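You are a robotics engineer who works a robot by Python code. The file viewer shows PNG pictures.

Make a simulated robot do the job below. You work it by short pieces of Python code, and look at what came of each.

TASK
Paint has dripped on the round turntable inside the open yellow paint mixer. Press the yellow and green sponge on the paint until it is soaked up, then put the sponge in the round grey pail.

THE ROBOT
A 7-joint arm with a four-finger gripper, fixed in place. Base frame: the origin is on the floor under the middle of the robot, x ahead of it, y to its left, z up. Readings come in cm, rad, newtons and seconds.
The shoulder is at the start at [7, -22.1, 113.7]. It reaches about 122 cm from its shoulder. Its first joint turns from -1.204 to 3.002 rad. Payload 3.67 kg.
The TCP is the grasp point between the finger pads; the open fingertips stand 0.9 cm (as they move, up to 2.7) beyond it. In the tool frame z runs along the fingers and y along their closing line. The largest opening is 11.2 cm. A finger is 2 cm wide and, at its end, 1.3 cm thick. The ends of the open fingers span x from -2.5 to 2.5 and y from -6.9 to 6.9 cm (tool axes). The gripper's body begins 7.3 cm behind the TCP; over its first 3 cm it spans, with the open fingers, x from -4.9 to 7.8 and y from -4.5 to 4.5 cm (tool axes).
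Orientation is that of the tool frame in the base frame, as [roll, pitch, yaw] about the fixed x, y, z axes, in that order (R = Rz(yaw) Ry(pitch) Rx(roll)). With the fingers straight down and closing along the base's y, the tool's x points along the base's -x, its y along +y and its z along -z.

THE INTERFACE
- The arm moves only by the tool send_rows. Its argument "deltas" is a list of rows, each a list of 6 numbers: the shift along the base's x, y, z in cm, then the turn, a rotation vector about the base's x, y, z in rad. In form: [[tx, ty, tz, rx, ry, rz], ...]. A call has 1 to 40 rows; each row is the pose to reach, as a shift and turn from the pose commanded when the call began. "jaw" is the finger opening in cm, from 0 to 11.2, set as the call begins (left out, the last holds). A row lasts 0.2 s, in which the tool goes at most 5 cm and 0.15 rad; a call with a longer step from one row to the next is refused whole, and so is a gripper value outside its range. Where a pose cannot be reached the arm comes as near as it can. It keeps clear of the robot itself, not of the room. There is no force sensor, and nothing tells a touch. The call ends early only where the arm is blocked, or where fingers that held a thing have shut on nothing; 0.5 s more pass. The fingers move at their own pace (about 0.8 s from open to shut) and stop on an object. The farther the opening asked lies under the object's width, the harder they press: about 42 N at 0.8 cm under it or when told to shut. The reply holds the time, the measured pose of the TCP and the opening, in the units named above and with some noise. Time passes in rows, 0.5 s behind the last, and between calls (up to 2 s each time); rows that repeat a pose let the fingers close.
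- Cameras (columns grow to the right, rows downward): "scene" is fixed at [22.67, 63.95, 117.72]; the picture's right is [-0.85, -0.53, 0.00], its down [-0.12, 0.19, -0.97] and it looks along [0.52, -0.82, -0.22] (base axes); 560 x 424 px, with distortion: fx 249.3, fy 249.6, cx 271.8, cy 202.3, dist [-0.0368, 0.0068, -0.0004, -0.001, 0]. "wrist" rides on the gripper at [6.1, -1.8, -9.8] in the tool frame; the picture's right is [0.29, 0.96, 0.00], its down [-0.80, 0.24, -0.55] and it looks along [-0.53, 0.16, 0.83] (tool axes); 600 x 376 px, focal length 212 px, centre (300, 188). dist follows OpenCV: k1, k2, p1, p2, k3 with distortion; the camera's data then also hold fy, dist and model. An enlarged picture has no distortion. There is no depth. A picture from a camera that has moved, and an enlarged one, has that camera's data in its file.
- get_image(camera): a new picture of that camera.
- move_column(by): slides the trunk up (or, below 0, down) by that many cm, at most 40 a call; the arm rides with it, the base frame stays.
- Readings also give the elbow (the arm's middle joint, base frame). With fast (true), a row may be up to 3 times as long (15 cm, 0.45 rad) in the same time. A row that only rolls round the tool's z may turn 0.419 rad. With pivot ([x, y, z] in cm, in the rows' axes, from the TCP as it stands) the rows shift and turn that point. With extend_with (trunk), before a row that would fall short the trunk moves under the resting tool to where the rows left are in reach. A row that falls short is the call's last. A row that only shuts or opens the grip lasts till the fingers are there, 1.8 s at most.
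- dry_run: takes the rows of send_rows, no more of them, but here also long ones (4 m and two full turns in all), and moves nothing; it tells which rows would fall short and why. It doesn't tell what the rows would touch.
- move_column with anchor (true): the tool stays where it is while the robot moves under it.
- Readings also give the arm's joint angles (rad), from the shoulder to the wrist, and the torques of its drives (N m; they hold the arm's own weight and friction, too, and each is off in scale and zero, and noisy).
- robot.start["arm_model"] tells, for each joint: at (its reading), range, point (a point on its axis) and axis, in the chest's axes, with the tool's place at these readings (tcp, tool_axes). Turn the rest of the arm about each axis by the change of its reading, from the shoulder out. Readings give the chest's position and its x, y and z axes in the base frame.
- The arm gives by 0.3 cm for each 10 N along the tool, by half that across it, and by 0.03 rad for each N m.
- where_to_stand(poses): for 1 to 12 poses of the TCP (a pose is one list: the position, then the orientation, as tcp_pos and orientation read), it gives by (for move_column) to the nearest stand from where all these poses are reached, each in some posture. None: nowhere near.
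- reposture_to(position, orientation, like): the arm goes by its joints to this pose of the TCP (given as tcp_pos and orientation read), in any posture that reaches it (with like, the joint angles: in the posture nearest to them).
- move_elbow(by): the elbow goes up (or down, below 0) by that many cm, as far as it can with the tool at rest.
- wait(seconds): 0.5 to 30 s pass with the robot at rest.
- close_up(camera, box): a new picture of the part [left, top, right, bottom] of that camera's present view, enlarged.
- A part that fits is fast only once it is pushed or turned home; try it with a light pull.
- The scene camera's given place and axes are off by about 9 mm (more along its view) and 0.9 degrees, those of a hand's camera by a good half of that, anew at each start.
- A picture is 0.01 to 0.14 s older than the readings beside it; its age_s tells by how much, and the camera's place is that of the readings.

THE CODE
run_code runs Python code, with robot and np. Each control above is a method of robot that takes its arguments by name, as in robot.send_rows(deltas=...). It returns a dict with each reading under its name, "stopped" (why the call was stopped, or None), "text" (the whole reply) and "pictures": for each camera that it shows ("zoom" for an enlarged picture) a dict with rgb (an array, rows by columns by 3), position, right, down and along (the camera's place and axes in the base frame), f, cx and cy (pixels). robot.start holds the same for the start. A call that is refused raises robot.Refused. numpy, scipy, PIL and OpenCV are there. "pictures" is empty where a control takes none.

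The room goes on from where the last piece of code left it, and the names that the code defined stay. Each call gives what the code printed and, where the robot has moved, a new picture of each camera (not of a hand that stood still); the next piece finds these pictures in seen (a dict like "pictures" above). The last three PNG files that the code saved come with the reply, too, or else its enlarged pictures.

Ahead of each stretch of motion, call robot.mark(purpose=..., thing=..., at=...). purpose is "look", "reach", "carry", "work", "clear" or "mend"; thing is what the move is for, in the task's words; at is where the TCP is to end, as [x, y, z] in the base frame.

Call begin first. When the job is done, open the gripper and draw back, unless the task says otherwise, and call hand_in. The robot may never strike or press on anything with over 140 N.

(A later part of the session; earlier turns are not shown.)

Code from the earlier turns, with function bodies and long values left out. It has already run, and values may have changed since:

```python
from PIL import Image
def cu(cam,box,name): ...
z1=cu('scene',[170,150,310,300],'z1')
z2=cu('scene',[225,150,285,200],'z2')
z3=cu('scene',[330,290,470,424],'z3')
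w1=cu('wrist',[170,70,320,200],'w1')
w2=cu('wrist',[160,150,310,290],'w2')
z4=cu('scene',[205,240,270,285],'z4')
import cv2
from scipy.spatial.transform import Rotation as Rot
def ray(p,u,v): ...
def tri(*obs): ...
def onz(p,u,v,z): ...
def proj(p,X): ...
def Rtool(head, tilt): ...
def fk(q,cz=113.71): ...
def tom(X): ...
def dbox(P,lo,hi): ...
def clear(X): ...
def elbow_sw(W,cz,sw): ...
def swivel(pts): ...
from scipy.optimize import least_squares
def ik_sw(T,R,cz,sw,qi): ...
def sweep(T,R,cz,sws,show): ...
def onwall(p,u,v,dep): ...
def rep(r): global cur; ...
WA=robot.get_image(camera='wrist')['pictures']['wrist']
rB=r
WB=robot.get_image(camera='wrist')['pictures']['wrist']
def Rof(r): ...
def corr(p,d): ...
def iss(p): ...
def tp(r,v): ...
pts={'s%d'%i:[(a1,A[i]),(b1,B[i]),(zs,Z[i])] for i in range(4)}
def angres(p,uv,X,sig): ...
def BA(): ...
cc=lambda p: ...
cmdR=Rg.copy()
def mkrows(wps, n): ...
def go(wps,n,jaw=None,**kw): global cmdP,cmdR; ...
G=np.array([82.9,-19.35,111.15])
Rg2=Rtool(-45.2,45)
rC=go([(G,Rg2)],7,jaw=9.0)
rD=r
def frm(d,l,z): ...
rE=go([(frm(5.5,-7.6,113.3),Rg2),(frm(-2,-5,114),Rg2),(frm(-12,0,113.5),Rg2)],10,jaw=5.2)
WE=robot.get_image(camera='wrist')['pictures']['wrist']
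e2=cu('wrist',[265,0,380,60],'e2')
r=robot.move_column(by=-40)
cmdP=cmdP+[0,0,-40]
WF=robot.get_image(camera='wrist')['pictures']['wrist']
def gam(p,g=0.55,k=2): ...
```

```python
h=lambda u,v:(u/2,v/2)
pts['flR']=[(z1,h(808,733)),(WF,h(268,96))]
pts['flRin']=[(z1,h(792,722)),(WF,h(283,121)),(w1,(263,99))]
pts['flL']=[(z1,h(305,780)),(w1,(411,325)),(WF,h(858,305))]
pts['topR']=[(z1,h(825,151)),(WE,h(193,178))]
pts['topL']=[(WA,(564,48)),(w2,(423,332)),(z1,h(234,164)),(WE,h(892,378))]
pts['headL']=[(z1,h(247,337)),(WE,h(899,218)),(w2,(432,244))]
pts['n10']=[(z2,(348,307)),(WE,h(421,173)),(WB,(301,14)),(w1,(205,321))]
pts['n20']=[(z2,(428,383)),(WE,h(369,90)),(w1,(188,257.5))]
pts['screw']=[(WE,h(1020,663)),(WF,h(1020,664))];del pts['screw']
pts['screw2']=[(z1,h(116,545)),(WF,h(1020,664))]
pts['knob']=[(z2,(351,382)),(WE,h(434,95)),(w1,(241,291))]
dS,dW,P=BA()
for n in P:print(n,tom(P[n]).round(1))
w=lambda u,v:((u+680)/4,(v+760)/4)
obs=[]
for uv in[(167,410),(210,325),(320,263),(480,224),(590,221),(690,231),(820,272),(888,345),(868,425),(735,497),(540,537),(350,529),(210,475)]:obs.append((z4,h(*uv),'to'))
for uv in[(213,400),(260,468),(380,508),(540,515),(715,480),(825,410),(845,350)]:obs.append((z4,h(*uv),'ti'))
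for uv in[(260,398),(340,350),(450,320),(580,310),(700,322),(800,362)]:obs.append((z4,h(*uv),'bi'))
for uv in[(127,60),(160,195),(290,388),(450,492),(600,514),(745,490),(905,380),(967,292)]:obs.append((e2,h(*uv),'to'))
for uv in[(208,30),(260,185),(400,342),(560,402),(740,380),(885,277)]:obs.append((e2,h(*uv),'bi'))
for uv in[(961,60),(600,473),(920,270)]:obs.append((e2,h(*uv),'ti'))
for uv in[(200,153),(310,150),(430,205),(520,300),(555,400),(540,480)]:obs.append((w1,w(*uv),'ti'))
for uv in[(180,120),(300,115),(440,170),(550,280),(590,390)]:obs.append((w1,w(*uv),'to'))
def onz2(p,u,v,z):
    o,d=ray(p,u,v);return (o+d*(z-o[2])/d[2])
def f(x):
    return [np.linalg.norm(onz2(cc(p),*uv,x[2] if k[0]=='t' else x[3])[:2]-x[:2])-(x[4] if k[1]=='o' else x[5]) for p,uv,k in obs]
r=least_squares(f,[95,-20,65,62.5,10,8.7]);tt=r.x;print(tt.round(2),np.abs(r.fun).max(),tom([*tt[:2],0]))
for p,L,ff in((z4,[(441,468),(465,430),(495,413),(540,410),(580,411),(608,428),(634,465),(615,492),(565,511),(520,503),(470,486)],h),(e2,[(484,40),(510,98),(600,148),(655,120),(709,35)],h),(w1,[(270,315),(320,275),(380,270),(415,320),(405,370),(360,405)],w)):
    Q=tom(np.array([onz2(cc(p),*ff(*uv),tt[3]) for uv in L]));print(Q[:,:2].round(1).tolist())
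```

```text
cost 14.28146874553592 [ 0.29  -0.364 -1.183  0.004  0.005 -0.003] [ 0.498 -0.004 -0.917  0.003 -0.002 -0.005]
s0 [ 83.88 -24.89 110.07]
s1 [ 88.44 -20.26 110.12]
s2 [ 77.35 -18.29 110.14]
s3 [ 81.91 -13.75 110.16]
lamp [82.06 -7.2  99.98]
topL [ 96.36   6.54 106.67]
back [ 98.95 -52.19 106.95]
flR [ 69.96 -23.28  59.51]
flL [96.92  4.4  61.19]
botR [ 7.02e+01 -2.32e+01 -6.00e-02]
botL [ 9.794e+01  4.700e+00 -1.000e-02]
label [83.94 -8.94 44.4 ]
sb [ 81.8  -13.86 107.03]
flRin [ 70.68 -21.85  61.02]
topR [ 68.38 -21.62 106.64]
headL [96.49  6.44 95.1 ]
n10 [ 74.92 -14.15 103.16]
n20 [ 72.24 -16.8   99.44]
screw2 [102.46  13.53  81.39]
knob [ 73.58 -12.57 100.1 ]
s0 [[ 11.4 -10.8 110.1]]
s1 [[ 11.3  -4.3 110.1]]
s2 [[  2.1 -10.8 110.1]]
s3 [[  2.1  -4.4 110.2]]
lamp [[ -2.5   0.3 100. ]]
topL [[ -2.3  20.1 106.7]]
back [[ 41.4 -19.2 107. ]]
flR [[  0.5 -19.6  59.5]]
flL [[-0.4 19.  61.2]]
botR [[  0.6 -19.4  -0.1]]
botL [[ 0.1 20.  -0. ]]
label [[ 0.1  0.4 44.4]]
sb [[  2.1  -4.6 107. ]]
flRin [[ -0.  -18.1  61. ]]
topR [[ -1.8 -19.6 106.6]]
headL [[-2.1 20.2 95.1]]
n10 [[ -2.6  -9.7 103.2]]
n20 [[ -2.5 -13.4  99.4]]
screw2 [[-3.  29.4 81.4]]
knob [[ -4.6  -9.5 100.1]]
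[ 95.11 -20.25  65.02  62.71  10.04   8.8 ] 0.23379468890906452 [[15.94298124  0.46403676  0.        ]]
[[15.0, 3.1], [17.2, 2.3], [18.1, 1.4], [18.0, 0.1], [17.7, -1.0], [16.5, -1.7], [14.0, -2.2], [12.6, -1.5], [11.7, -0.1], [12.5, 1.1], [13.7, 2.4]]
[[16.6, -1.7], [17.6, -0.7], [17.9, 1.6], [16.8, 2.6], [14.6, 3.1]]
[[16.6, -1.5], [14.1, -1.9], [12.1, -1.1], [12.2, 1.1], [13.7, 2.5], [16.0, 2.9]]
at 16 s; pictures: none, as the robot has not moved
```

```python
def clear(X):
    P=tom(X)
    o={'head':np.minimum(dbox(P,[-2.6,-20,94.9],[40,20,107]),dbox(P,[0,-20,93.5],[40,20,107])),'R':dbox(P,[0,-19.9,0],[40,-18.1,95]),'L':dbox(P,[0,18.8,0],[40,20.3,95]),'base':dbox(P,[0,-20,0],[40,20,61]),'knob':dbox(P,[-4.9,-12,97.5],[0,-7,102.5])}
    a=np.array([95.6,6.8]);b=np.array([79,42]);X=np.atleast_2d(X);t=np.clip((X[:,:2]-a)@(b-a)/((b-a)@(b-a)),0,1)
    dh=np.linalg.norm(X[:,:2]-a-t[:,None]*(b-a),axis=1)-1;dz=np.maximum(0,np.maximum(60-X[:,2],X[:,2]-95));o['door']=np.hypot(dh,dz)
    return o
def dls(q,T,R,cz):
    q=q.copy()
    for it in range(6):
        p,Rq,_=fk(q,cz);e=np.r_[T-p,30*Rot.from_matrix(R@Rq.T).as_rotvec()];J=np.zeros((6,7))
        for i in range(7):
            d=q.copy();d[i]+=1e-4;p2,R2,_=fk(d,cz);J[:,i]=np.r_[p2-p,30*Rot.from_matrix(R2@Rq.T).as_rotvec()]/1e-4
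        q+=J.T@np.linalg.solve(J@J.T+.1*np.eye(6),e)
    return q
def sim(wps,n,q=None,cz=None):
    q=np.array(cur['joint angles']) if q is None else q;cz=cz or cur['chest position'][2]
    for row in mkrows(wps,n):
        T=cmdP+row[:3];q=dls(q,T,Rot.from_rotvec(row[3:]).as_matrix()@cmdR,cz);pp=fk(q,cz)[2]
        c=clear(pp[5]+np.linspace(0,1,97)[:,None]*(pp[3]-pp[5]))
        print(tom(T)[0].round(1),'sw',round(swivel(pp),1),q.round(2),{k:round(float(v.min()),1) for k,v in c.items() if v.min()<16})
    return q
# check of the model against the two earlier moves
q=np.array(rB['joint angles'])
for t in np.linspace(0,1,8):q=dls(q,np.array(rB['tcp_pos'])*(1-t)+t*G,Rg2,100.7)
print(q.round(3),rC['joint angles'])
q=np.array(rD['joint angles'])
for t in np.linspace(0,1,8):q=dls(q,np.array(rE['tcp_pos'])*t+(1-t)*G,Rg2,100.7)
print(q.round(3),rE['joint angles'])
Rp=Rtool(-45.5,45)
wps=[(frm(0,0.3,71.2),Rp),(frm(12,0.45,70.8),Rp),(frm(14.7,0.45,69.5),Rp),(frm(14.9,0.45,68),Rp)]
sim(wps,14);
```

```text
[ 2.748 -0.004  0.269  1.709  2.084  0.888 -1.483] [2.745, -0.003, 0.269, 1.703, 2.084, 0.894, -1.482]
[ 2.831 -0.18   0.486  1.695  2.25   1.052 -1.386] [2.787, -0.101, 0.564, 1.696, 2.142, 1.129, -1.325]
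[-11.4   0.   73.3] sw 6.7 [ 2.78 -0.1   0.56  1.69  2.14  1.13 -1.32] {}
[-9.9  0.1 72.9] sw 7.2 [ 2.77 -0.09  0.54  1.69  2.12  1.11 -1.33] {}
[-7.5  0.1 72.3] sw 8.0 [ 2.74 -0.08  0.52  1.67  2.11  1.1  -1.34] {}
[-5.1  0.2 71.8] sw 8.7 [ 2.72 -0.07  0.49  1.65  2.09  1.08 -1.36] {}
[-2.6  0.2 71.5] sw 9.5 [ 2.69 -0.05  0.47  1.63  2.07  1.07 -1.37] {}
[-0.2  0.3 71.2] sw 10.3 [ 2.67 -0.04  0.45  1.61  2.06  1.06 -1.39] {'head': 15.5, 'knob': 15.1}
[ 2.3  0.3 71.1] sw 11.2 [ 2.65 -0.02  0.43  1.58  2.04  1.05 -1.42] {'head': 13.5, 'knob': 13.3}
[ 4.8  0.4 71. ] sw 12.1 [ 2.62 -0.    0.41  1.54  2.03  1.05 -1.45] {'head': 11.6, 'knob': 11.5}
[ 7.3  0.4 71. ] sw 12.9 [ 2.6   0.01  0.4   1.51  2.02  1.04 -1.47] {'head': 9.9, 'R': 14.3, 'knob': 10.0}
[ 9.7  0.4 70.9] sw 13.8 [ 2.57  0.03  0.39  1.47  2.01  1.03 -1.5 ] {'head': 8.3, 'R': 12.4, 'knob': 8.6}
[12.1  0.5 70.8] sw 14.6 [ 2.55  0.04  0.38  1.43  2.01  1.03 -1.53] {'head': 7.0, 'R': 10.5, 'knob': 7.6}
[14.5  0.5 69.8] sw 15.2 [ 2.51  0.06  0.36  1.4   1.99  1.01 -1.55] {'head': 6.4, 'R': 8.7, 'knob': 7.5}
[14.9  0.5 68.6] sw 15.0 [ 2.5   0.06  0.35  1.41  1.98  1.   -1.53] {'head': 6.9, 'R': 8.4, 'knob': 8.2}
[14.9  0.5 68. ] sw 14.9 [ 2.5   0.05  0.35  1.41  1.98  0.99 -1.53] {'head': 7.2, 'R': 8.4, 'knob': 8.6}
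at 16 s; pictures: none, as the robot has not moved
```

```python
for hh,cz in((-62,60.7),(-62,55.4),(-72,55.4)):
    print(hh,cz)
    wps=[(frm(0,0.3,71.0),Rtool((hh-45)/2,51)),(frm(11.5,0.45,70.8),Rtool(hh,53)),(frm(14.5,0.45,69.3),Rtool(hh,48)),(frm(14.9,0.45,67.8),Rtool(hh,45))]
    sim(wps,12,cz=cz)
```

```text
-62 60.7
[-11.3   0.   73.3] sw 6.3 [ 2.78 -0.11  0.55  1.69  2.14  1.13 -1.32] {}
[-9.5  0.1 72.7] sw 5.8 [ 2.76 -0.11  0.53  1.68  2.12  1.12 -1.3 ] {}
[-6.5  0.2 72. ] sw 5.0 [ 2.73 -0.13  0.48  1.66  2.09  1.12 -1.28] {}
[-3.6  0.2 71.4] sw 4.4 [ 2.7  -0.13  0.44  1.63  2.07  1.12 -1.27] {}
[-0.7  0.3 71. ] sw 4.1 [ 2.67 -0.13  0.4   1.59  2.06  1.12 -1.27] {}
[ 2.3  0.3 70.9] sw 4.1 [ 2.63 -0.13  0.37  1.53  2.05  1.14 -1.28] {'head': 15.9, 'knob': 15.9}
[ 5.3  0.4 70.9] sw 4.0 [ 2.59 -0.13  0.33  1.47  2.06  1.17 -1.28] {'head': 13.8, 'knob': 14.1}
[ 8.3  0.4 70.9] sw 4.1 [ 2.55 -0.12  0.3   1.41  2.06  1.19 -1.3 ] {'head': 11.9, 'knob': 12.4, 'door': 14.7}
[11.2  0.4 70.8] sw 4.6 [ 2.51 -0.11  0.28  1.35  2.05  1.2  -1.32] {'head': 10.4, 'R': 15.6, 'L': 14.5, 'knob': 11.0, 'door': 13.6}
[14.2  0.5 69.7] sw 7.7 [ 2.46 -0.06  0.29  1.29  2.07  1.19 -1.38] {'head': 8.4, 'R': 12.3, 'L': 13.7, 'knob': 9.2, 'door': 13.6}
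[14.8  0.5 68.4] sw 9.8 [ 2.44 -0.04  0.3   1.28  2.1   1.19 -1.4 ] {'head': 7.9, 'R': 10.9, 'L': 13.8, 'knob': 8.8, 'door': 14.0}
[14.9  0.5 67.8] sw 10.4 [ 2.44 -0.03  0.3   1.27  2.1   1.19 -1.4 ] {'head': 7.9, 'R': 10.5, 'L': 13.9, 'knob': 8.8, 'door': 14.2}
-62 55.4
[-11.3   0.   73.3] sw 7.2 [ 2.81 -0.08  0.57  1.63  2.16  1.2  -1.4 ] {}
[-9.5  0.1 72.7] sw 6.7 [ 2.79 -0.09  0.55  1.62  2.14  1.19 -1.38] {}
[-6.5  0.2 72. ] sw 6.1 [ 2.76 -0.1   0.5   1.6   2.12  1.18 -1.37] {}
[-3.6  0.2 71.4] sw 5.6 [ 2.73 -0.11  0.46  1.57  2.1   1.18 -1.35] {}
[-0.7  0.3 71. ] sw 5.4 [ 2.7  -0.11  0.42  1.53  2.08  1.19 -1.35] {}
[ 2.3  0.3 70.9] sw 5.3 [ 2.66 -0.11  0.39  1.48  2.07  1.2  -1.36] {'head': 15.9}
[ 5.3  0.4 70.9] sw 5.3 [ 2.62 -0.11  0.36  1.41  2.07  1.23 -1.36] {'head': 13.9, 'knob': 14.7}
[ 8.3  0.4 70.9] sw 5.4 [ 2.58 -0.1   0.33  1.35  2.07  1.25 -1.37] {'head': 12.2, 'knob': 13.2, 'door': 14.7}
[11.2  0.4 70.8] sw 5.9 [ 2.54 -0.09  0.3   1.29  2.06  1.26 -1.4 ] {'head': 10.9, 'R': 15.4, 'L': 14.5, 'knob': 12.0, 'door': 13.6}
[14.2  0.5 69.7] sw 9.0 [ 2.49 -0.05  0.31  1.23  2.09  1.26 -1.45] {'head': 9.2, 'R': 12.2, 'L': 13.7, 'knob': 10.6, 'door': 13.6}
[14.8  0.5 68.4] sw 10.9 [ 2.47 -0.02  0.32  1.21  2.11  1.26 -1.47] {'head': 9.0, 'R': 10.8, 'L': 13.8, 'knob': 10.5, 'door': 14.0}
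[14.9  0.5 67.8] sw 11.5 [ 2.47 -0.02  0.33  1.21  2.12  1.25 -1.47] {'head': 9.1, 'R': 10.4, 'L': 13.9, 'knob': 10.5, 'door': 14.2}
-72 55.4
[-11.3   0.   73.3] sw 7.1 [ 2.81 -0.08  0.57  1.63  2.17  1.2  -1.4 ] {}
[-9.5  0.1 72.7] sw 6.4 [ 2.79 -0.1   0.54  1.61  2.15  1.2  -1.38] {}
[-6.5  0.2 72. ] sw 5.5 [ 2.76 -0.11  0.5   1.58  2.13  1.21 -1.35] {}
[-3.6  0.2 71.4] sw 4.7 [ 2.72 -0.13  0.45  1.54  2.12  1.22 -1.33] {}
[-0.7  0.3 71. ] sw 4.3 [ 2.68 -0.13  0.41  1.49  2.12  1.25 -1.32] {}
[ 2.3  0.3 70.9] sw 3.9 [ 2.63 -0.14  0.37  1.42  2.12  1.28 -1.32] {'head': 15.6}
[ 5.3  0.4 70.9] sw 3.5 [ 2.58 -0.14  0.33  1.34  2.13  1.33 -1.32] {'head': 13.4, 'knob': 14.8, 'door': 14.1}
[ 8.4  0.4 70.9] sw 3.4 [ 2.53 -0.14  0.29  1.25  2.14  1.38 -1.33] {'head': 11.8, 'L': 13.4, 'knob': 13.4, 'door': 11.9}
[11.2  0.4 70.8] sw 3.7 [ 2.48 -0.13  0.27  1.18  2.13  1.4  -1.35] {'head': 10.4, 'L': 11.4, 'knob': 12.3, 'door': 10.6}
[14.2  0.5 69.7] sw 6.6 [ 2.44 -0.09  0.27  1.12  2.15  1.39 -1.39] {'head': 9.0, 'R': 13.0, 'L': 10.9, 'knob': 11.0, 'door': 11.0}
[14.8  0.5 68.4] sw 8.5 [ 2.42 -0.07  0.29  1.11  2.18  1.39 -1.4 ] {'head': 9.0, 'R': 11.6, 'L': 11.2, 'knob': 11.0, 'door': 11.7}
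[14.9  0.5 67.8] sw 9.1 [ 2.42 -0.06  0.29  1.11  2.18  1.38 -1.4 ] {'head': 9.1, 'R': 11.2, 'L': 11.4, 'knob': 11.1, 'door': 11.9}
at 16 s; pictures: none, as the robot has not moved
```

```python
robot.mark(purpose='carry',thing='yellow and green sponge',at=frm(12.5,0.45,71.2).round(1).tolist())
rG=go([(frm(0,0.3,71.6),Rtool(-54,50)),(frm(12.5,0.45,71.2),Rtool(-62,52))],10)
WG=robot.get_image(camera='wrist')['pictures']['wrist']
g2=cu('scene',[185,180,315,295],'g2')
```

```text
stopped None
time: 18.2
tcp_pos: [92.86, -17.82, 71.17]
orientation: [-3.138, 0.907, 2.059]
gripper_width: 5.22
joint angles: [2.492, -0.091, 0.283, 1.314, 2.054, 1.21, -1.351]
joint torques: [44.96, 3.7, -0.79, -13.11, -1.04, 0.55, -0.12]
elbow: [41.07, -16.23, 99.91]
joints allow a turn about the tool's z of: [1.571, -1.745]
trunk travel left (down, up): [-5.5, 78.5]
chest position: [-0.1, -0.05, 60.7]
chest axes: [[1.0, 0.0, -0.0003], [0.0, 1.0, 0.0002], [0.0003, -0.0002, 1.0]]
swivel 6.0 {'head': 9.0, 'R': 14.3, 'L': 13.9, 'base': 24.3, 'knob': 9.8, 'door': 13.3}
g2 (420, 560, 3) {'position': array([ 22.67,  63.95, 117.72]), 'right': array([-0.8462, -0.5328,  0.    ]), 'down': array([-0.1193,  0.1894, -0.9746]), 'along': array([ 0.5193, -0.8248, -0.2238]), 'f': 904.9, 'cx': 359.8, 'cy': 80.9, 'age_s': 0.11}
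at 18 s; pictures: scene, wrist, g2.png
```

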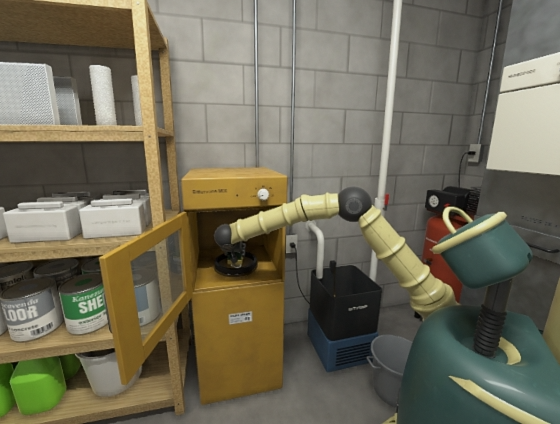

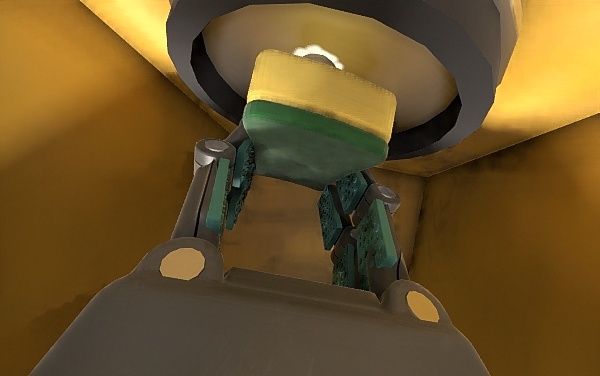

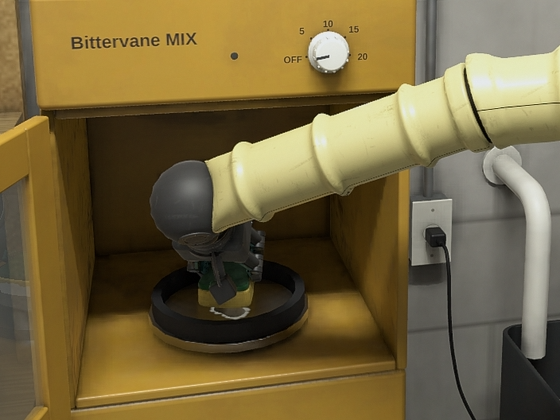

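```python
def overlay(p,name,k=2,extra=[]):
    im=gam(p,0.8,k).copy();a=np.linspace(0,2*np.pi,72)
    for rr,z,col in((tt[4],tt[2],(255,0,0)),(tt[5],tt[2],(0,255,0)),(tt[5],tt[3],(0,128,255))):
        for u,v in proj(cc(p),np.c_[tt[0]+rr*np.cos(a),tt[1]+rr*np.sin(a),0*a+z]):
            if abs(u)<2000 and abs(v)<2000: cv2.circle(im,(int(u*k),int(v*k)),2,col,-1)
    for d,l in paint:
        u,v=proj(cc(p),frm(d,l,tt[3]));cv2.circle(im,(int(u*k),int(v*k)),2,(255,0,255),-1)
    for X in extra:
        u,v=proj(cc(p),X);cv2.circle(im,(int(u*k),int(v*k)),3,(0,255,255),-1)
    Image.fromarray(im).save(name+'.png')
paint=[[15.0, 3.1], [17.2, 2.3], [18.1, 1.4], [18.0, 0.1], [17.7, -1.0], [16.5, -1.7], [14.0, -2.2], [12.6, -1.5], [11.7, -0.1], [12.5, 1.1], [13.7, 2.4]]
spT=[Rof(rC).T@(np.r_[P['s%d'%i][:2],z]-rC['tcp_pos']) for z in(107.02,110.13) for i in range(4)]
print(np.round(spT,2))
ex=[tp(cur,v) for v in spT]
overlay(WG,'o1',2,ex)
g3=robot.close_up(camera='scene',box=[205,240,270,285])['pictures']['zoom'];overlay(g3,'o2',2,ex)
Rp=Rtool(-62,45);print(tom(frm(14.9,0.45,66.85)+np.array(spT[:4])@Rp.T).round(2))
```

```text
[[-0.29 -3.2   6.14]
 [-0.22  3.3   6.06]
 [ 6.27 -3.24 -0.43]
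 [ 6.3   3.2  -0.47]
 [-2.49 -3.2   3.94]
 [-2.42  3.3   3.86]
 [ 4.07 -3.24 -2.62]
 [ 4.1   3.19 -2.66]]
[[18.35 -3.91 62.71]
 [20.09  2.36 62.72]
 [ 9.44 -1.31 62.72]
 [11.22  4.87 62.73]]
at 18 s; pictures: o1.png, o2.png
```

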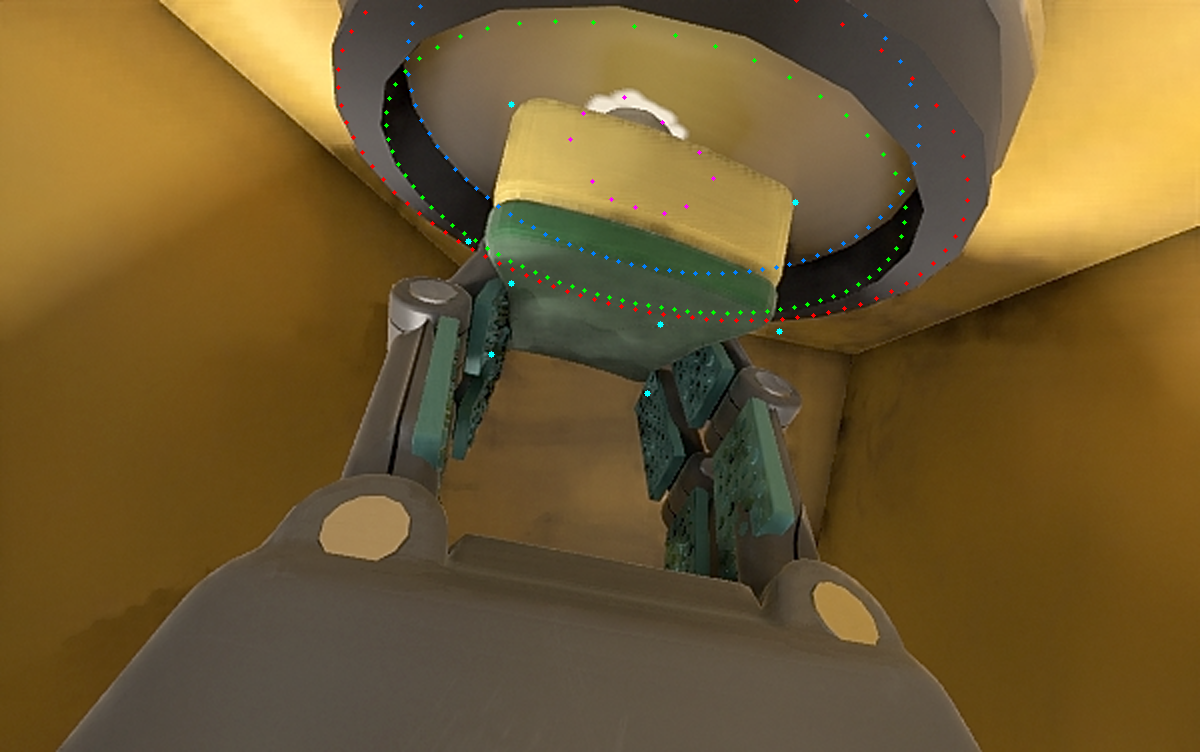

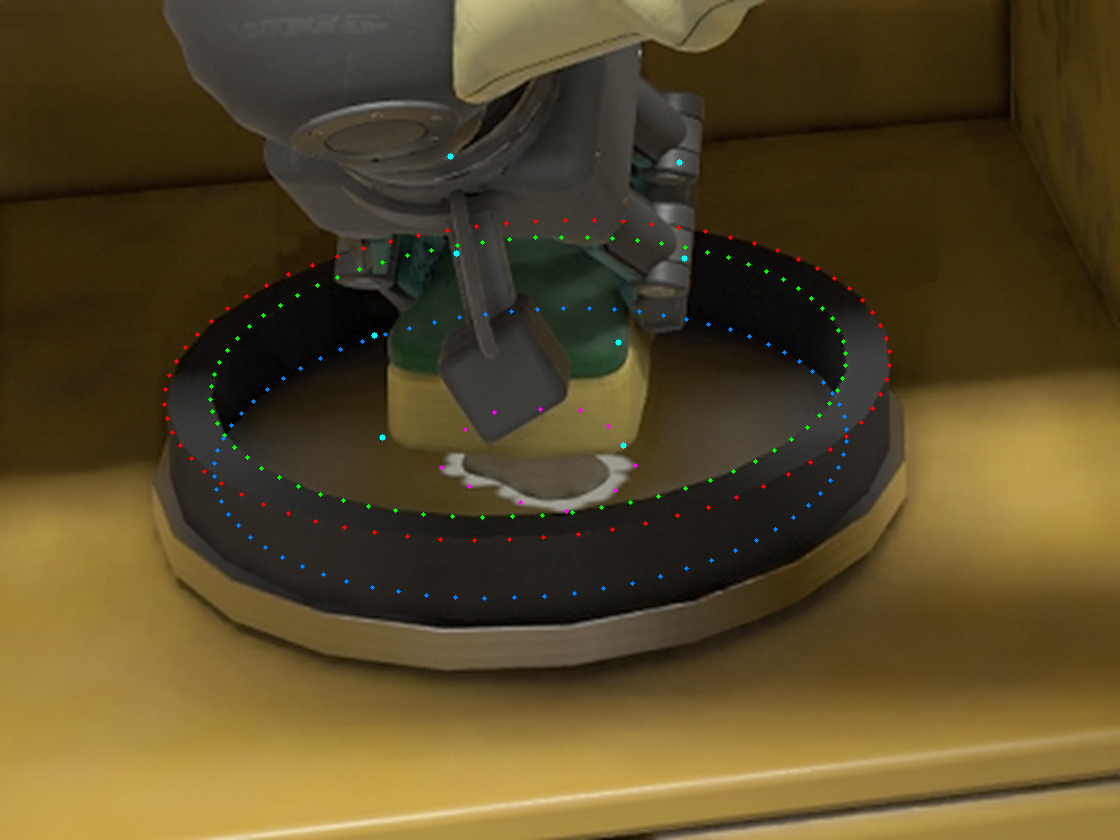

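```python
PP=frm(14.7,0.65,66.35)
robot.mark(purpose='work',thing='paint on the round turntable',at=PP.round(2).tolist())
rH=go([(frm(14.3,0.6,69.3),Rtool(-62,47)),(frm(14.7,0.65,67.9),Rp),(PP,Rp)],8)
WH=robot.get_image(camera='wrist')['pictures']['wrist']
h1=cu('scene',[205,240,270,285],'h1');h2=cu('scene',[185,180,315,295],'h2')
```

```text
stopped None
time: 20.0
tcp_pos: [94.31, -19.2, 66.79]
orientation: [3.135, 0.787, 2.054]
gripper_width: 5.24
joint angles: [2.428, -0.024, 0.316, 1.283, 2.082, 1.187, -1.375]
joint torques: [38.89, 1.14, 1.28, -8.24, 0.43, -0.04, -0.08]
elbow: [43.77, -19.62, 97.6]
joints allow a turn about the tool's z of: [2.094, -1.571]
trunk travel left (down, up): [-5.5, 78.5]
chest position: [-0.15, -0.05, 60.71]
chest axes: [[1.0, -0.0001, 0.0006], [0.0001, 1.0, 0.0001], [-0.0006, -0.0001, 1.0]]
swivel 11.1 {'head': 8.5, 'R': 10.5, 'L': 13.7, 'base': 21.5, 'knob': 9.4, 'door': 13.9}
h1 (420, 560, 3) {'position': array([ 22.67,  63.95, 117.72]), 'right': array([-0.8462, -0.5328,  0.    ]), 'down': array([-0.1193,  0.1894, -0.9746]), 'along': array([ 0.5193, -0.8248, -0.2238]), 'f': 2134.3, 'cx': 575.1, 'cy': -307.1, 'age_s': 0.067}
h2 (420, 560, 3) {'position': array([ 22.67,  63.95, 117.72]), 'right': array([-0.8462, -0.5328,  0.    ]), 'down': array([-0.1193,  0.1894, -0.9746]), 'along': array([ 0.5193, -0.8248, -0.2238]), 'f': 904.9, 'cx': 359.8, 'cy': 80.9, 'age_s': 0.067}
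at 20 s; pictures: scene, wrist, h1.png, h2.png
```

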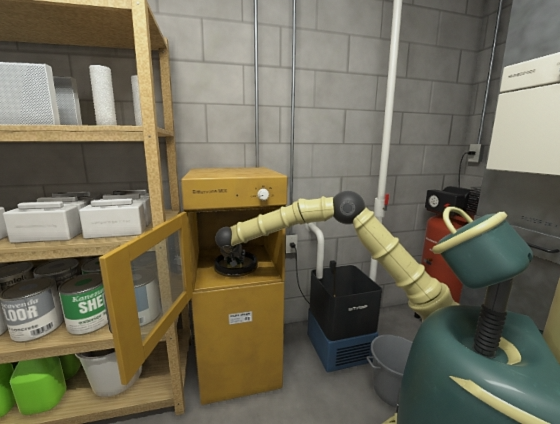

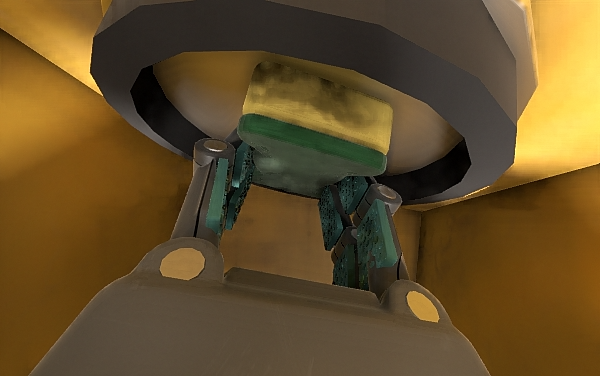

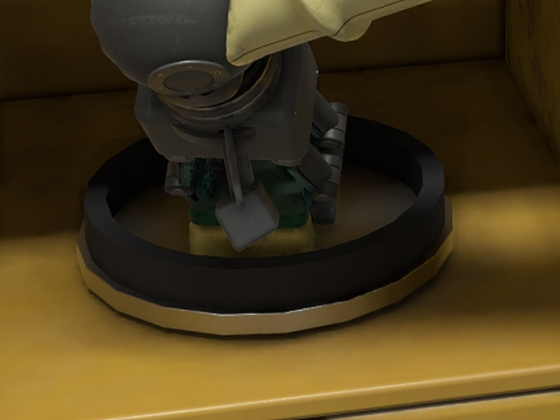

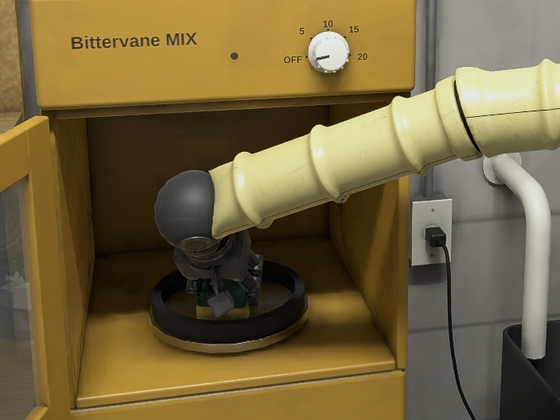

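```python
i0=cu('wrist',[200,40,430,200],'i0')
r=robot.wait(seconds=3)
i1=cu('wrist',[200,40,430,200],'i1')
r=robot.wait(seconds=2);rep(r)
i2=cu('wrist',[200,40,430,200],'i2')
for p in(i0,i1,i2):print(p['rgb'][100:170,200:400].mean((0,1)))
```

```text
i0 (376, 600, 3) {'position': array([ 87.5 , -10.08,  69.31]), 'right': array([ 0.7515,  0.6285, -0.2008]), 'down': array([ 0.2872, -0.0377,  0.9571]), 'along': array([ 0.594 , -0.7769, -0.2088]), 'f': 499.4, 'cx': 264.8, 'cy': 347.8, 'age_s': 0.027}
i1 (376, 600, 3) {'position': array([ 87.5 , -10.08,  69.3 ]), 'right': array([ 0.7513,  0.6286, -0.2008]), 'down': array([ 0.2875, -0.038 ,  0.957 ]), 'along': array([ 0.594 , -0.7768, -0.2093]), 'f': 499.4, 'cx': 264.8, 'cy': 347.8, 'age_s': 0.027}
stopped None
time: 25.1
tcp_pos: [94.31, -19.2, 66.78]
orientation: [3.135, 0.787, 2.054]
gripper_width: 5.24
joint angles: [2.428, -0.024, 0.316, 1.283, 2.082, 1.187, -1.375]
joint torques: [39.26, 0.68, 1.46, -8.65, 0.38, 0.03, -0.11]
elbow: [43.77, -19.62, 97.6]
trunk travel left (down, up): [-5.5, 78.5]
chest position: [-0.14, -0.05, 60.7]
chest axes: [[1.0, 0.0, 0.0005], [0.0, 1.0, 0.0001], [-0.0005, -0.0001, 1.0]]
swivel 11.1 {'head': 8.5, 'R': 10.5, 'L': 13.7, 'base': 21.4, 'knob': 9.4, 'door': 13.9}
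i2 (376, 600, 3) {'position': array([ 87.51, -10.07,  69.31]), 'right': array([ 0.7513,  0.6286, -0.2008]), 'down': array([ 0.2875, -0.038 ,  0.957 ]), 'along': array([ 0.594 , -0.7768, -0.2093]), 'f': 499.4, 'cx': 264.8, 'cy': 347.8, 'age_s': 0.027}
[105.40414286  84.841       36.4925    ]
[88.00178571 70.39142857 29.06635714]
[109.32014286  88.00707143  38.06828571]
at 25 s; pictures: scene, wrist, i0.png, i1.png, i2.png
```

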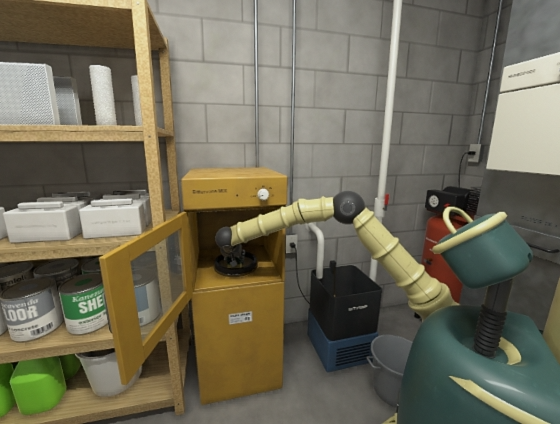

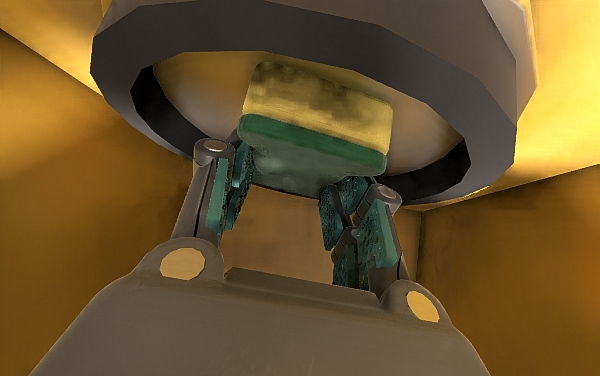

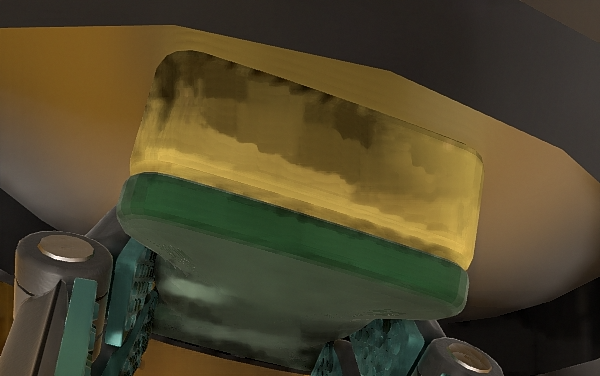

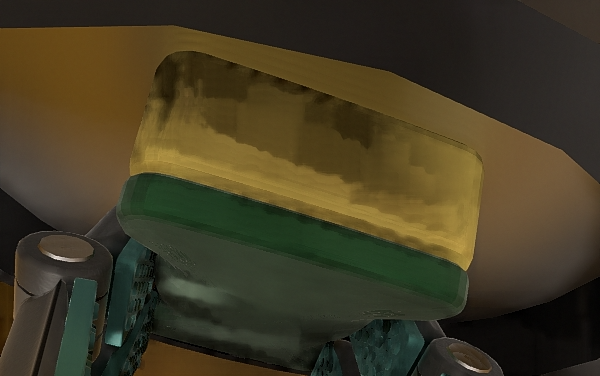

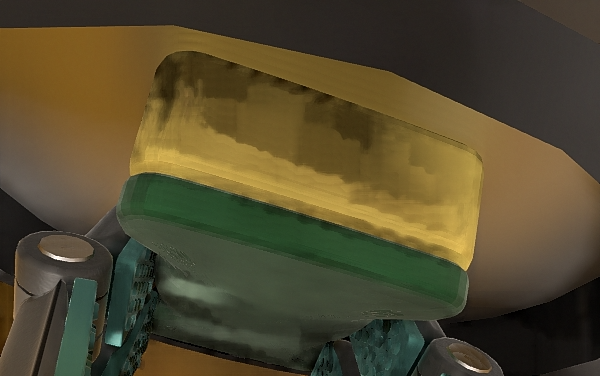

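```python
robot.mark(purpose='work',thing='paint on the round turntable',at=frm(13.3,0.5,71.2).round(1).tolist())
rI=go([(frm(14.7,0.65,67.9),Rp),(frm(14.4,0.6,69.3),Rtool(-62,47)),(frm(13.3,0.5,71.2),Rtool(-62,52))],7)
j1=cu('scene',[205,240,270,285],'j1');j2=cu('wrist',[200,0,440,150],'j2')
```

```text
stopped None
time: 26.9
tcp_pos: [93.37, -18.38, 71.18]
orientation: [-3.135, 0.904, 2.066]
gripper_width: 5.22
joint angles: [2.482, -0.079, 0.286, 1.304, 2.042, 1.211, -1.361]
joint torques: [44.79, 3.38, -0.18, -13.44, -0.99, 0.51, -0.11]
elbow: [41.7, -17.07, 99.44]
joints allow a turn about the tool's z of: [1.571, -1.571]
trunk travel left (down, up): [-5.5, 78.5]
chest position: [-0.11, -0.05, 60.71]
chest axes: [[1.0, 0.0, -0.0001], [0.0, 1.0, 0.0002], [0.0001, -0.0002, 1.0]]
swivel 6.8 {'head': 8.7, 'R': 13.5, 'L': 13.8, 'base': 24.0, 'knob': 9.4, 'door': 13.3}
j1 (420, 560, 3) {'position': array([ 22.67,  63.95, 117.72]), 'right': array([-0.8462, -0.5328,  0.    ]), 'down': array([-0.1193,  0.1894, -0.9746]), 'along': array([ 0.5193, -0.8248, -0.2238]), 'f': 2134.3, 'cx': 575.1, 'cy': -307.1, 'age_s': 0.077}
j2 (376, 600, 3) {'position': array([86.28, -9.19, 72.38]), 'right': array([ 0.7596,  0.6079, -0.2311]), 'down': array([0.2421, 0.0656, 0.968 ]), 'along': array([ 0.6036, -0.7912, -0.0973]), 'f': 531.2, 'cx': 250.0, 'cy': 470.0, 'age_s': 0.037}
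at 27 s; pictures: scene, wrist, j1.png, j2.png
```

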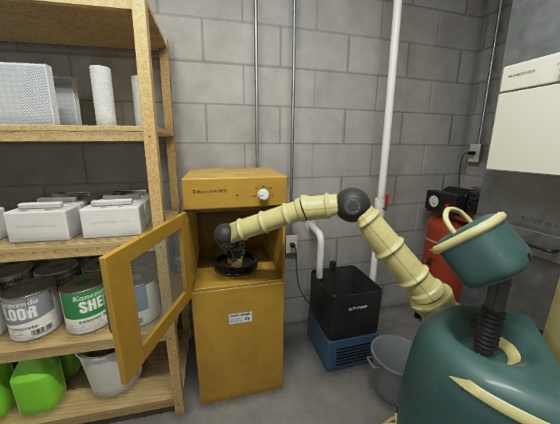

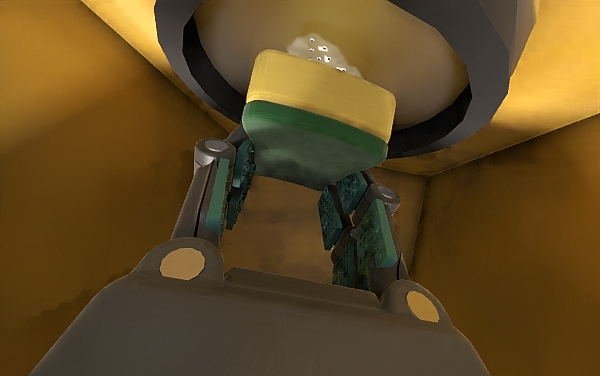

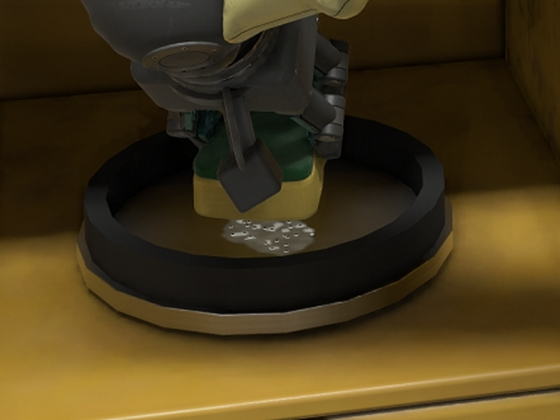

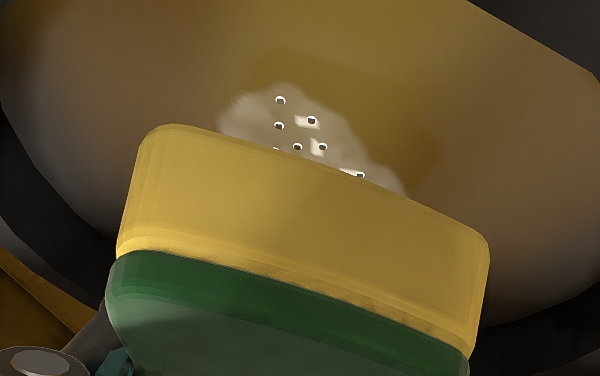

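```python
k1=cu('wrist',[275,20,375,85],'k1');k2=robot.close_up(camera='scene',box=[222,254,250,275])['pictures']['zoom']
Image.fromarray(gam(k2,0.6,2)).save('k2.png')
```

```text
k1 (376, 600, 3) {'position': array([86.28, -9.19, 72.38]), 'right': array([ 0.7596,  0.6079, -0.2311]), 'down': array([0.2421, 0.0656, 0.968 ]), 'along': array([ 0.6036, -0.7912, -0.0973]), 'f': 1229.2, 'cx': 155.4, 'cy': 971.8, 'age_s': 0.037}
at 27 s; pictures: k1.png, k2.png
```

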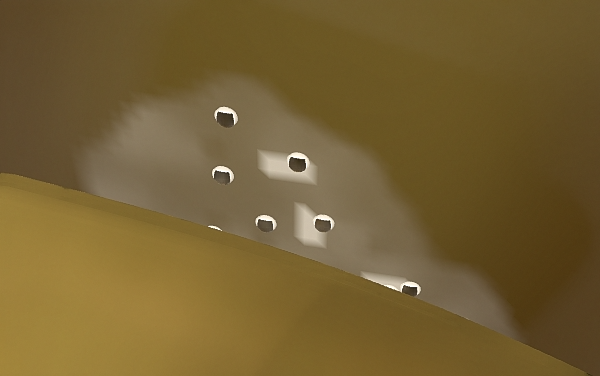

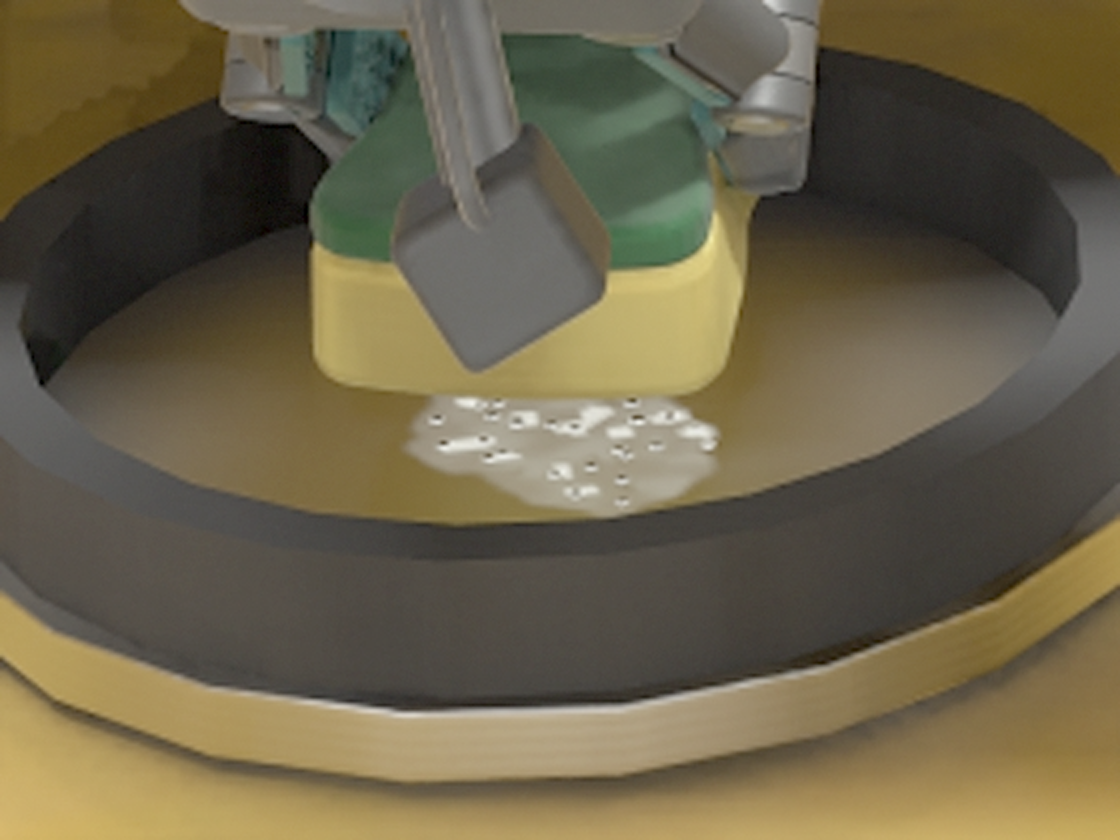

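```python
PP2=frm(14.6,0.5,66.25)
robot.mark(purpose='work',thing='paint on the round turntable',at=PP2.round(2).tolist())
rJ=go([(frm(14.3,0.5,69.3),Rtool(-62,47)),(frm(14.6,0.5,67.9),Rp),(PP2,Rp)],7)
r=robot.wait(seconds=12);rep(r)
l1=cu('scene',[205,240,270,285],'l1')
```

```text
stopped None
time: 29.1
tcp_pos: [94.28, -19.26, 66.78]
orientation: [-3.141, 0.782, 2.058]
gripper_width: 5.35
joint angles: [2.431, -0.026, 0.311, 1.288, 2.094, 1.185, -1.381]
joint torques: [39.4, 1.71, 0.87, -8.69, 0.15, 0.02, -0.05]
elbow: [43.55, -19.59, 97.79]
joints allow a turn about the tool's z of: [2.094, -1.571]
trunk travel left (down, up): [-5.5, 78.5]
chest position: [-0.06, 0.06, 60.77]
chest axes: [[1.0, 0.0, 0.0004], [0.0, 1.0, 0.0002], [-0.0004, -0.0002, 1.0]]
swivel 10.8 {'head': 8.5, 'R': 10.5, 'L': 13.9, 'base': 21.5, 'knob': 9.4, 'door': 14.1}
stopped None
time: 41.1
tcp_pos: [94.28, -19.26, 66.78]
orientation: [3.14, 0.782, 2.058]
gripper_width: 5.35
joint angles: [2.431, -0.026, 0.311, 1.288, 2.094, 1.183, -1.379]
joint torques: [40.02, 1.49, 0.78, -9.34, 0.07, 0.1, -0.1]
elbow: [43.55, -19.59, 97.79]
trunk travel left (down, up): [-5.5, 78.5]
chest position: [-0.06, 0.06, 60.78]
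chest axes: [[1.0, 0.0, 0.0005], [0.0, 1.0, 0.0001], [-0.0005, -0.0001, 1.0]]
swivel 10.8 {'head': 8.5, 'R': 10.5, 'L': 13.9, 'base': 21.5, 'knob': 9.4, 'door': 14.1}
l1 (420, 560, 3) {'position': array([ 22.67,  63.95, 117.72]), 'right': array([-0.8462, -0.5328,  0.    ]), 'down': array([-0.1193,  0.1894, -0.9746]), 'along': array([ 0.5193, -0.8248, -0.2238]), 'f': 2134.3, 'cx': 575.1, 'cy': -307.1, 'age_s': 0.06}
at 41 s; pictures: scene, wrist, l1.png
```

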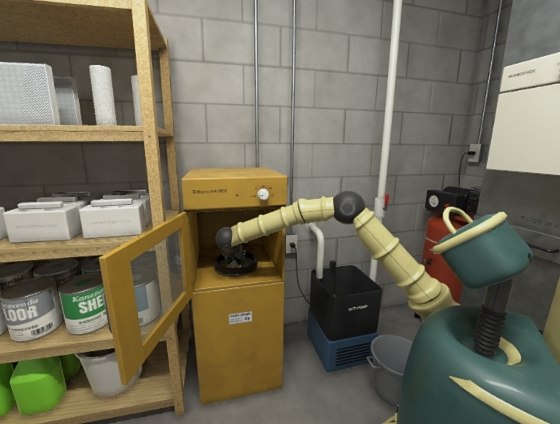

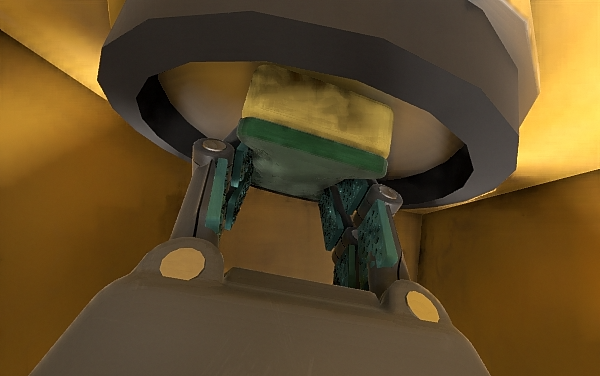

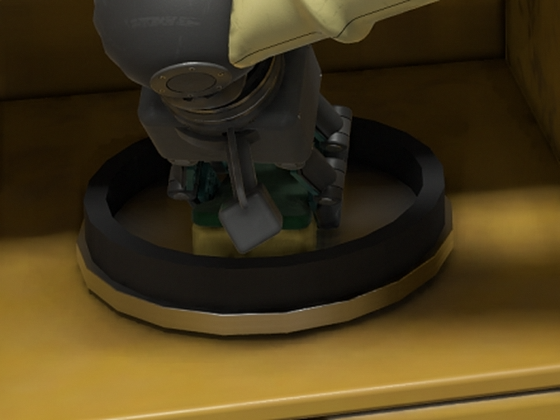

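```python
robot.mark(purpose='work',thing='paint on the round turntable',at=frm(14.2,0.5,71.3).round(1).tolist())
rK=go([(frm(14.6,0.5,67.9),Rp),(frm(14.5,0.5,69.3),Rtool(-62,47.5)),(frm(14.2,0.5,71.3),Rtool(-62,52))],6)
k1=cu('wrist',[275,5,375,85],'k1');k3=robot.close_up(camera='scene',box=[222,254,250,275])['pictures']['zoom']
Image.fromarray(gam(k3,0.6,2)).save('k3.png')
```

```text
stopped None
time: 42.7
tcp_pos: [93.98, -18.88, 71.26]
orientation: [3.138, 0.906, 2.058]
gripper_width: 5.3
joint angles: [2.475, -0.08, 0.272, 1.288, 2.049, 1.201, -1.368]
joint torques: [45.79, 3.87, -0.44, -13.33, -1.05, 0.52, -0.05]
elbow: [41.92, -17.08, 99.15]
joints allow a turn about the tool's z of: [1.745, -1.571]
trunk travel left (down, up): [-5.5, 78.5]
chest position: [-0.03, 0.01, 60.81]
chest axes: [[1.0, 0.0, -0.0002], [0.0, 1.0, 0.0002], [0.0002, -0.0002, 1.0]]
swivel 6.3 {'head': 8.2, 'R': 13.1, 'L': 13.6, 'base': 24.1, 'knob': 9.0, 'door': 13.3}
k1 (376, 600, 3) {'position': array([86.93, -9.73, 72.44]), 'right': array([ 0.7629,  0.6066, -0.2238]), 'down': array([0.2358, 0.0614, 0.9699]), 'along': array([ 0.602 , -0.7926, -0.0962]), 'f': 998.7, 'cx': 182.5, 'cy': 860.1, 'age_s': 0.021}
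at 43 s; pictures: scene, wrist, k1.png, k3.png
```

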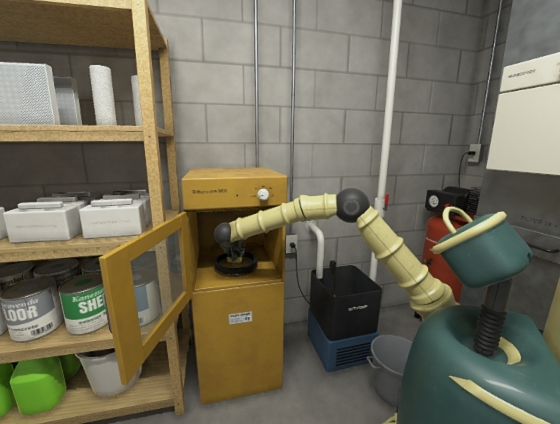

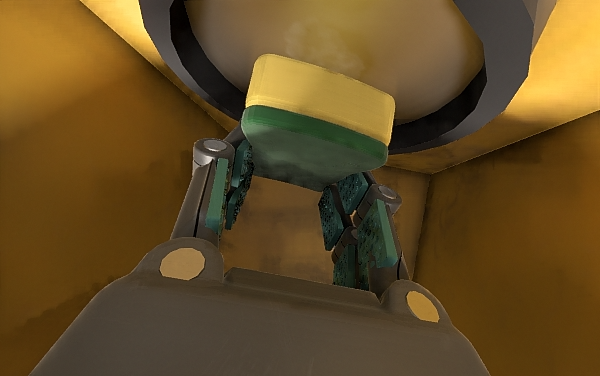

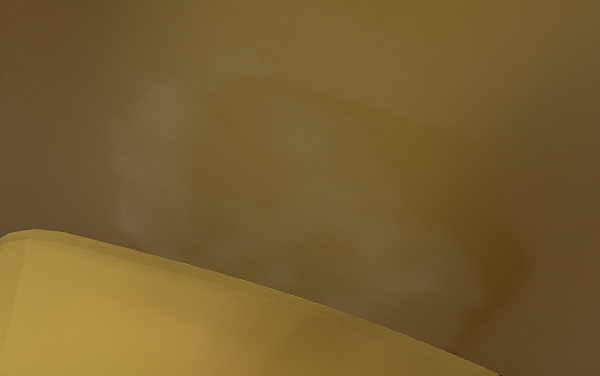

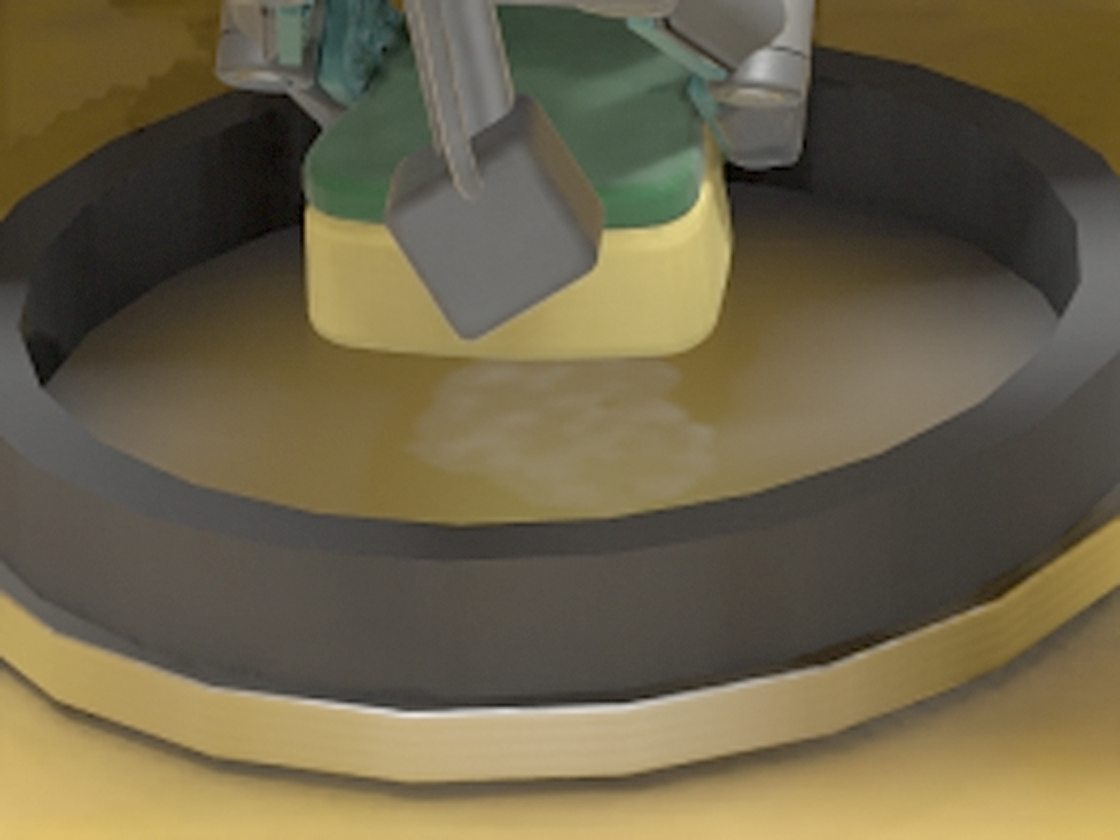

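```python
m1=robot.close_up(camera='scene',box=[350,320,450,415])['pictures']['zoom']
Image.fromarray(gam(m1,0.55,2)).save('m1.png');Image.fromarray(gam(z3,0.55,2)).save('m2.png')
m3=robot.close_up(camera='scene',box=[290,150,560,424])['pictures']['zoom'];Image.fromarray(gam(m3,0.7,2)).save('m3.png')
```

```text
at 43 s; pictures: m1.png, m2.png, m3.png
```

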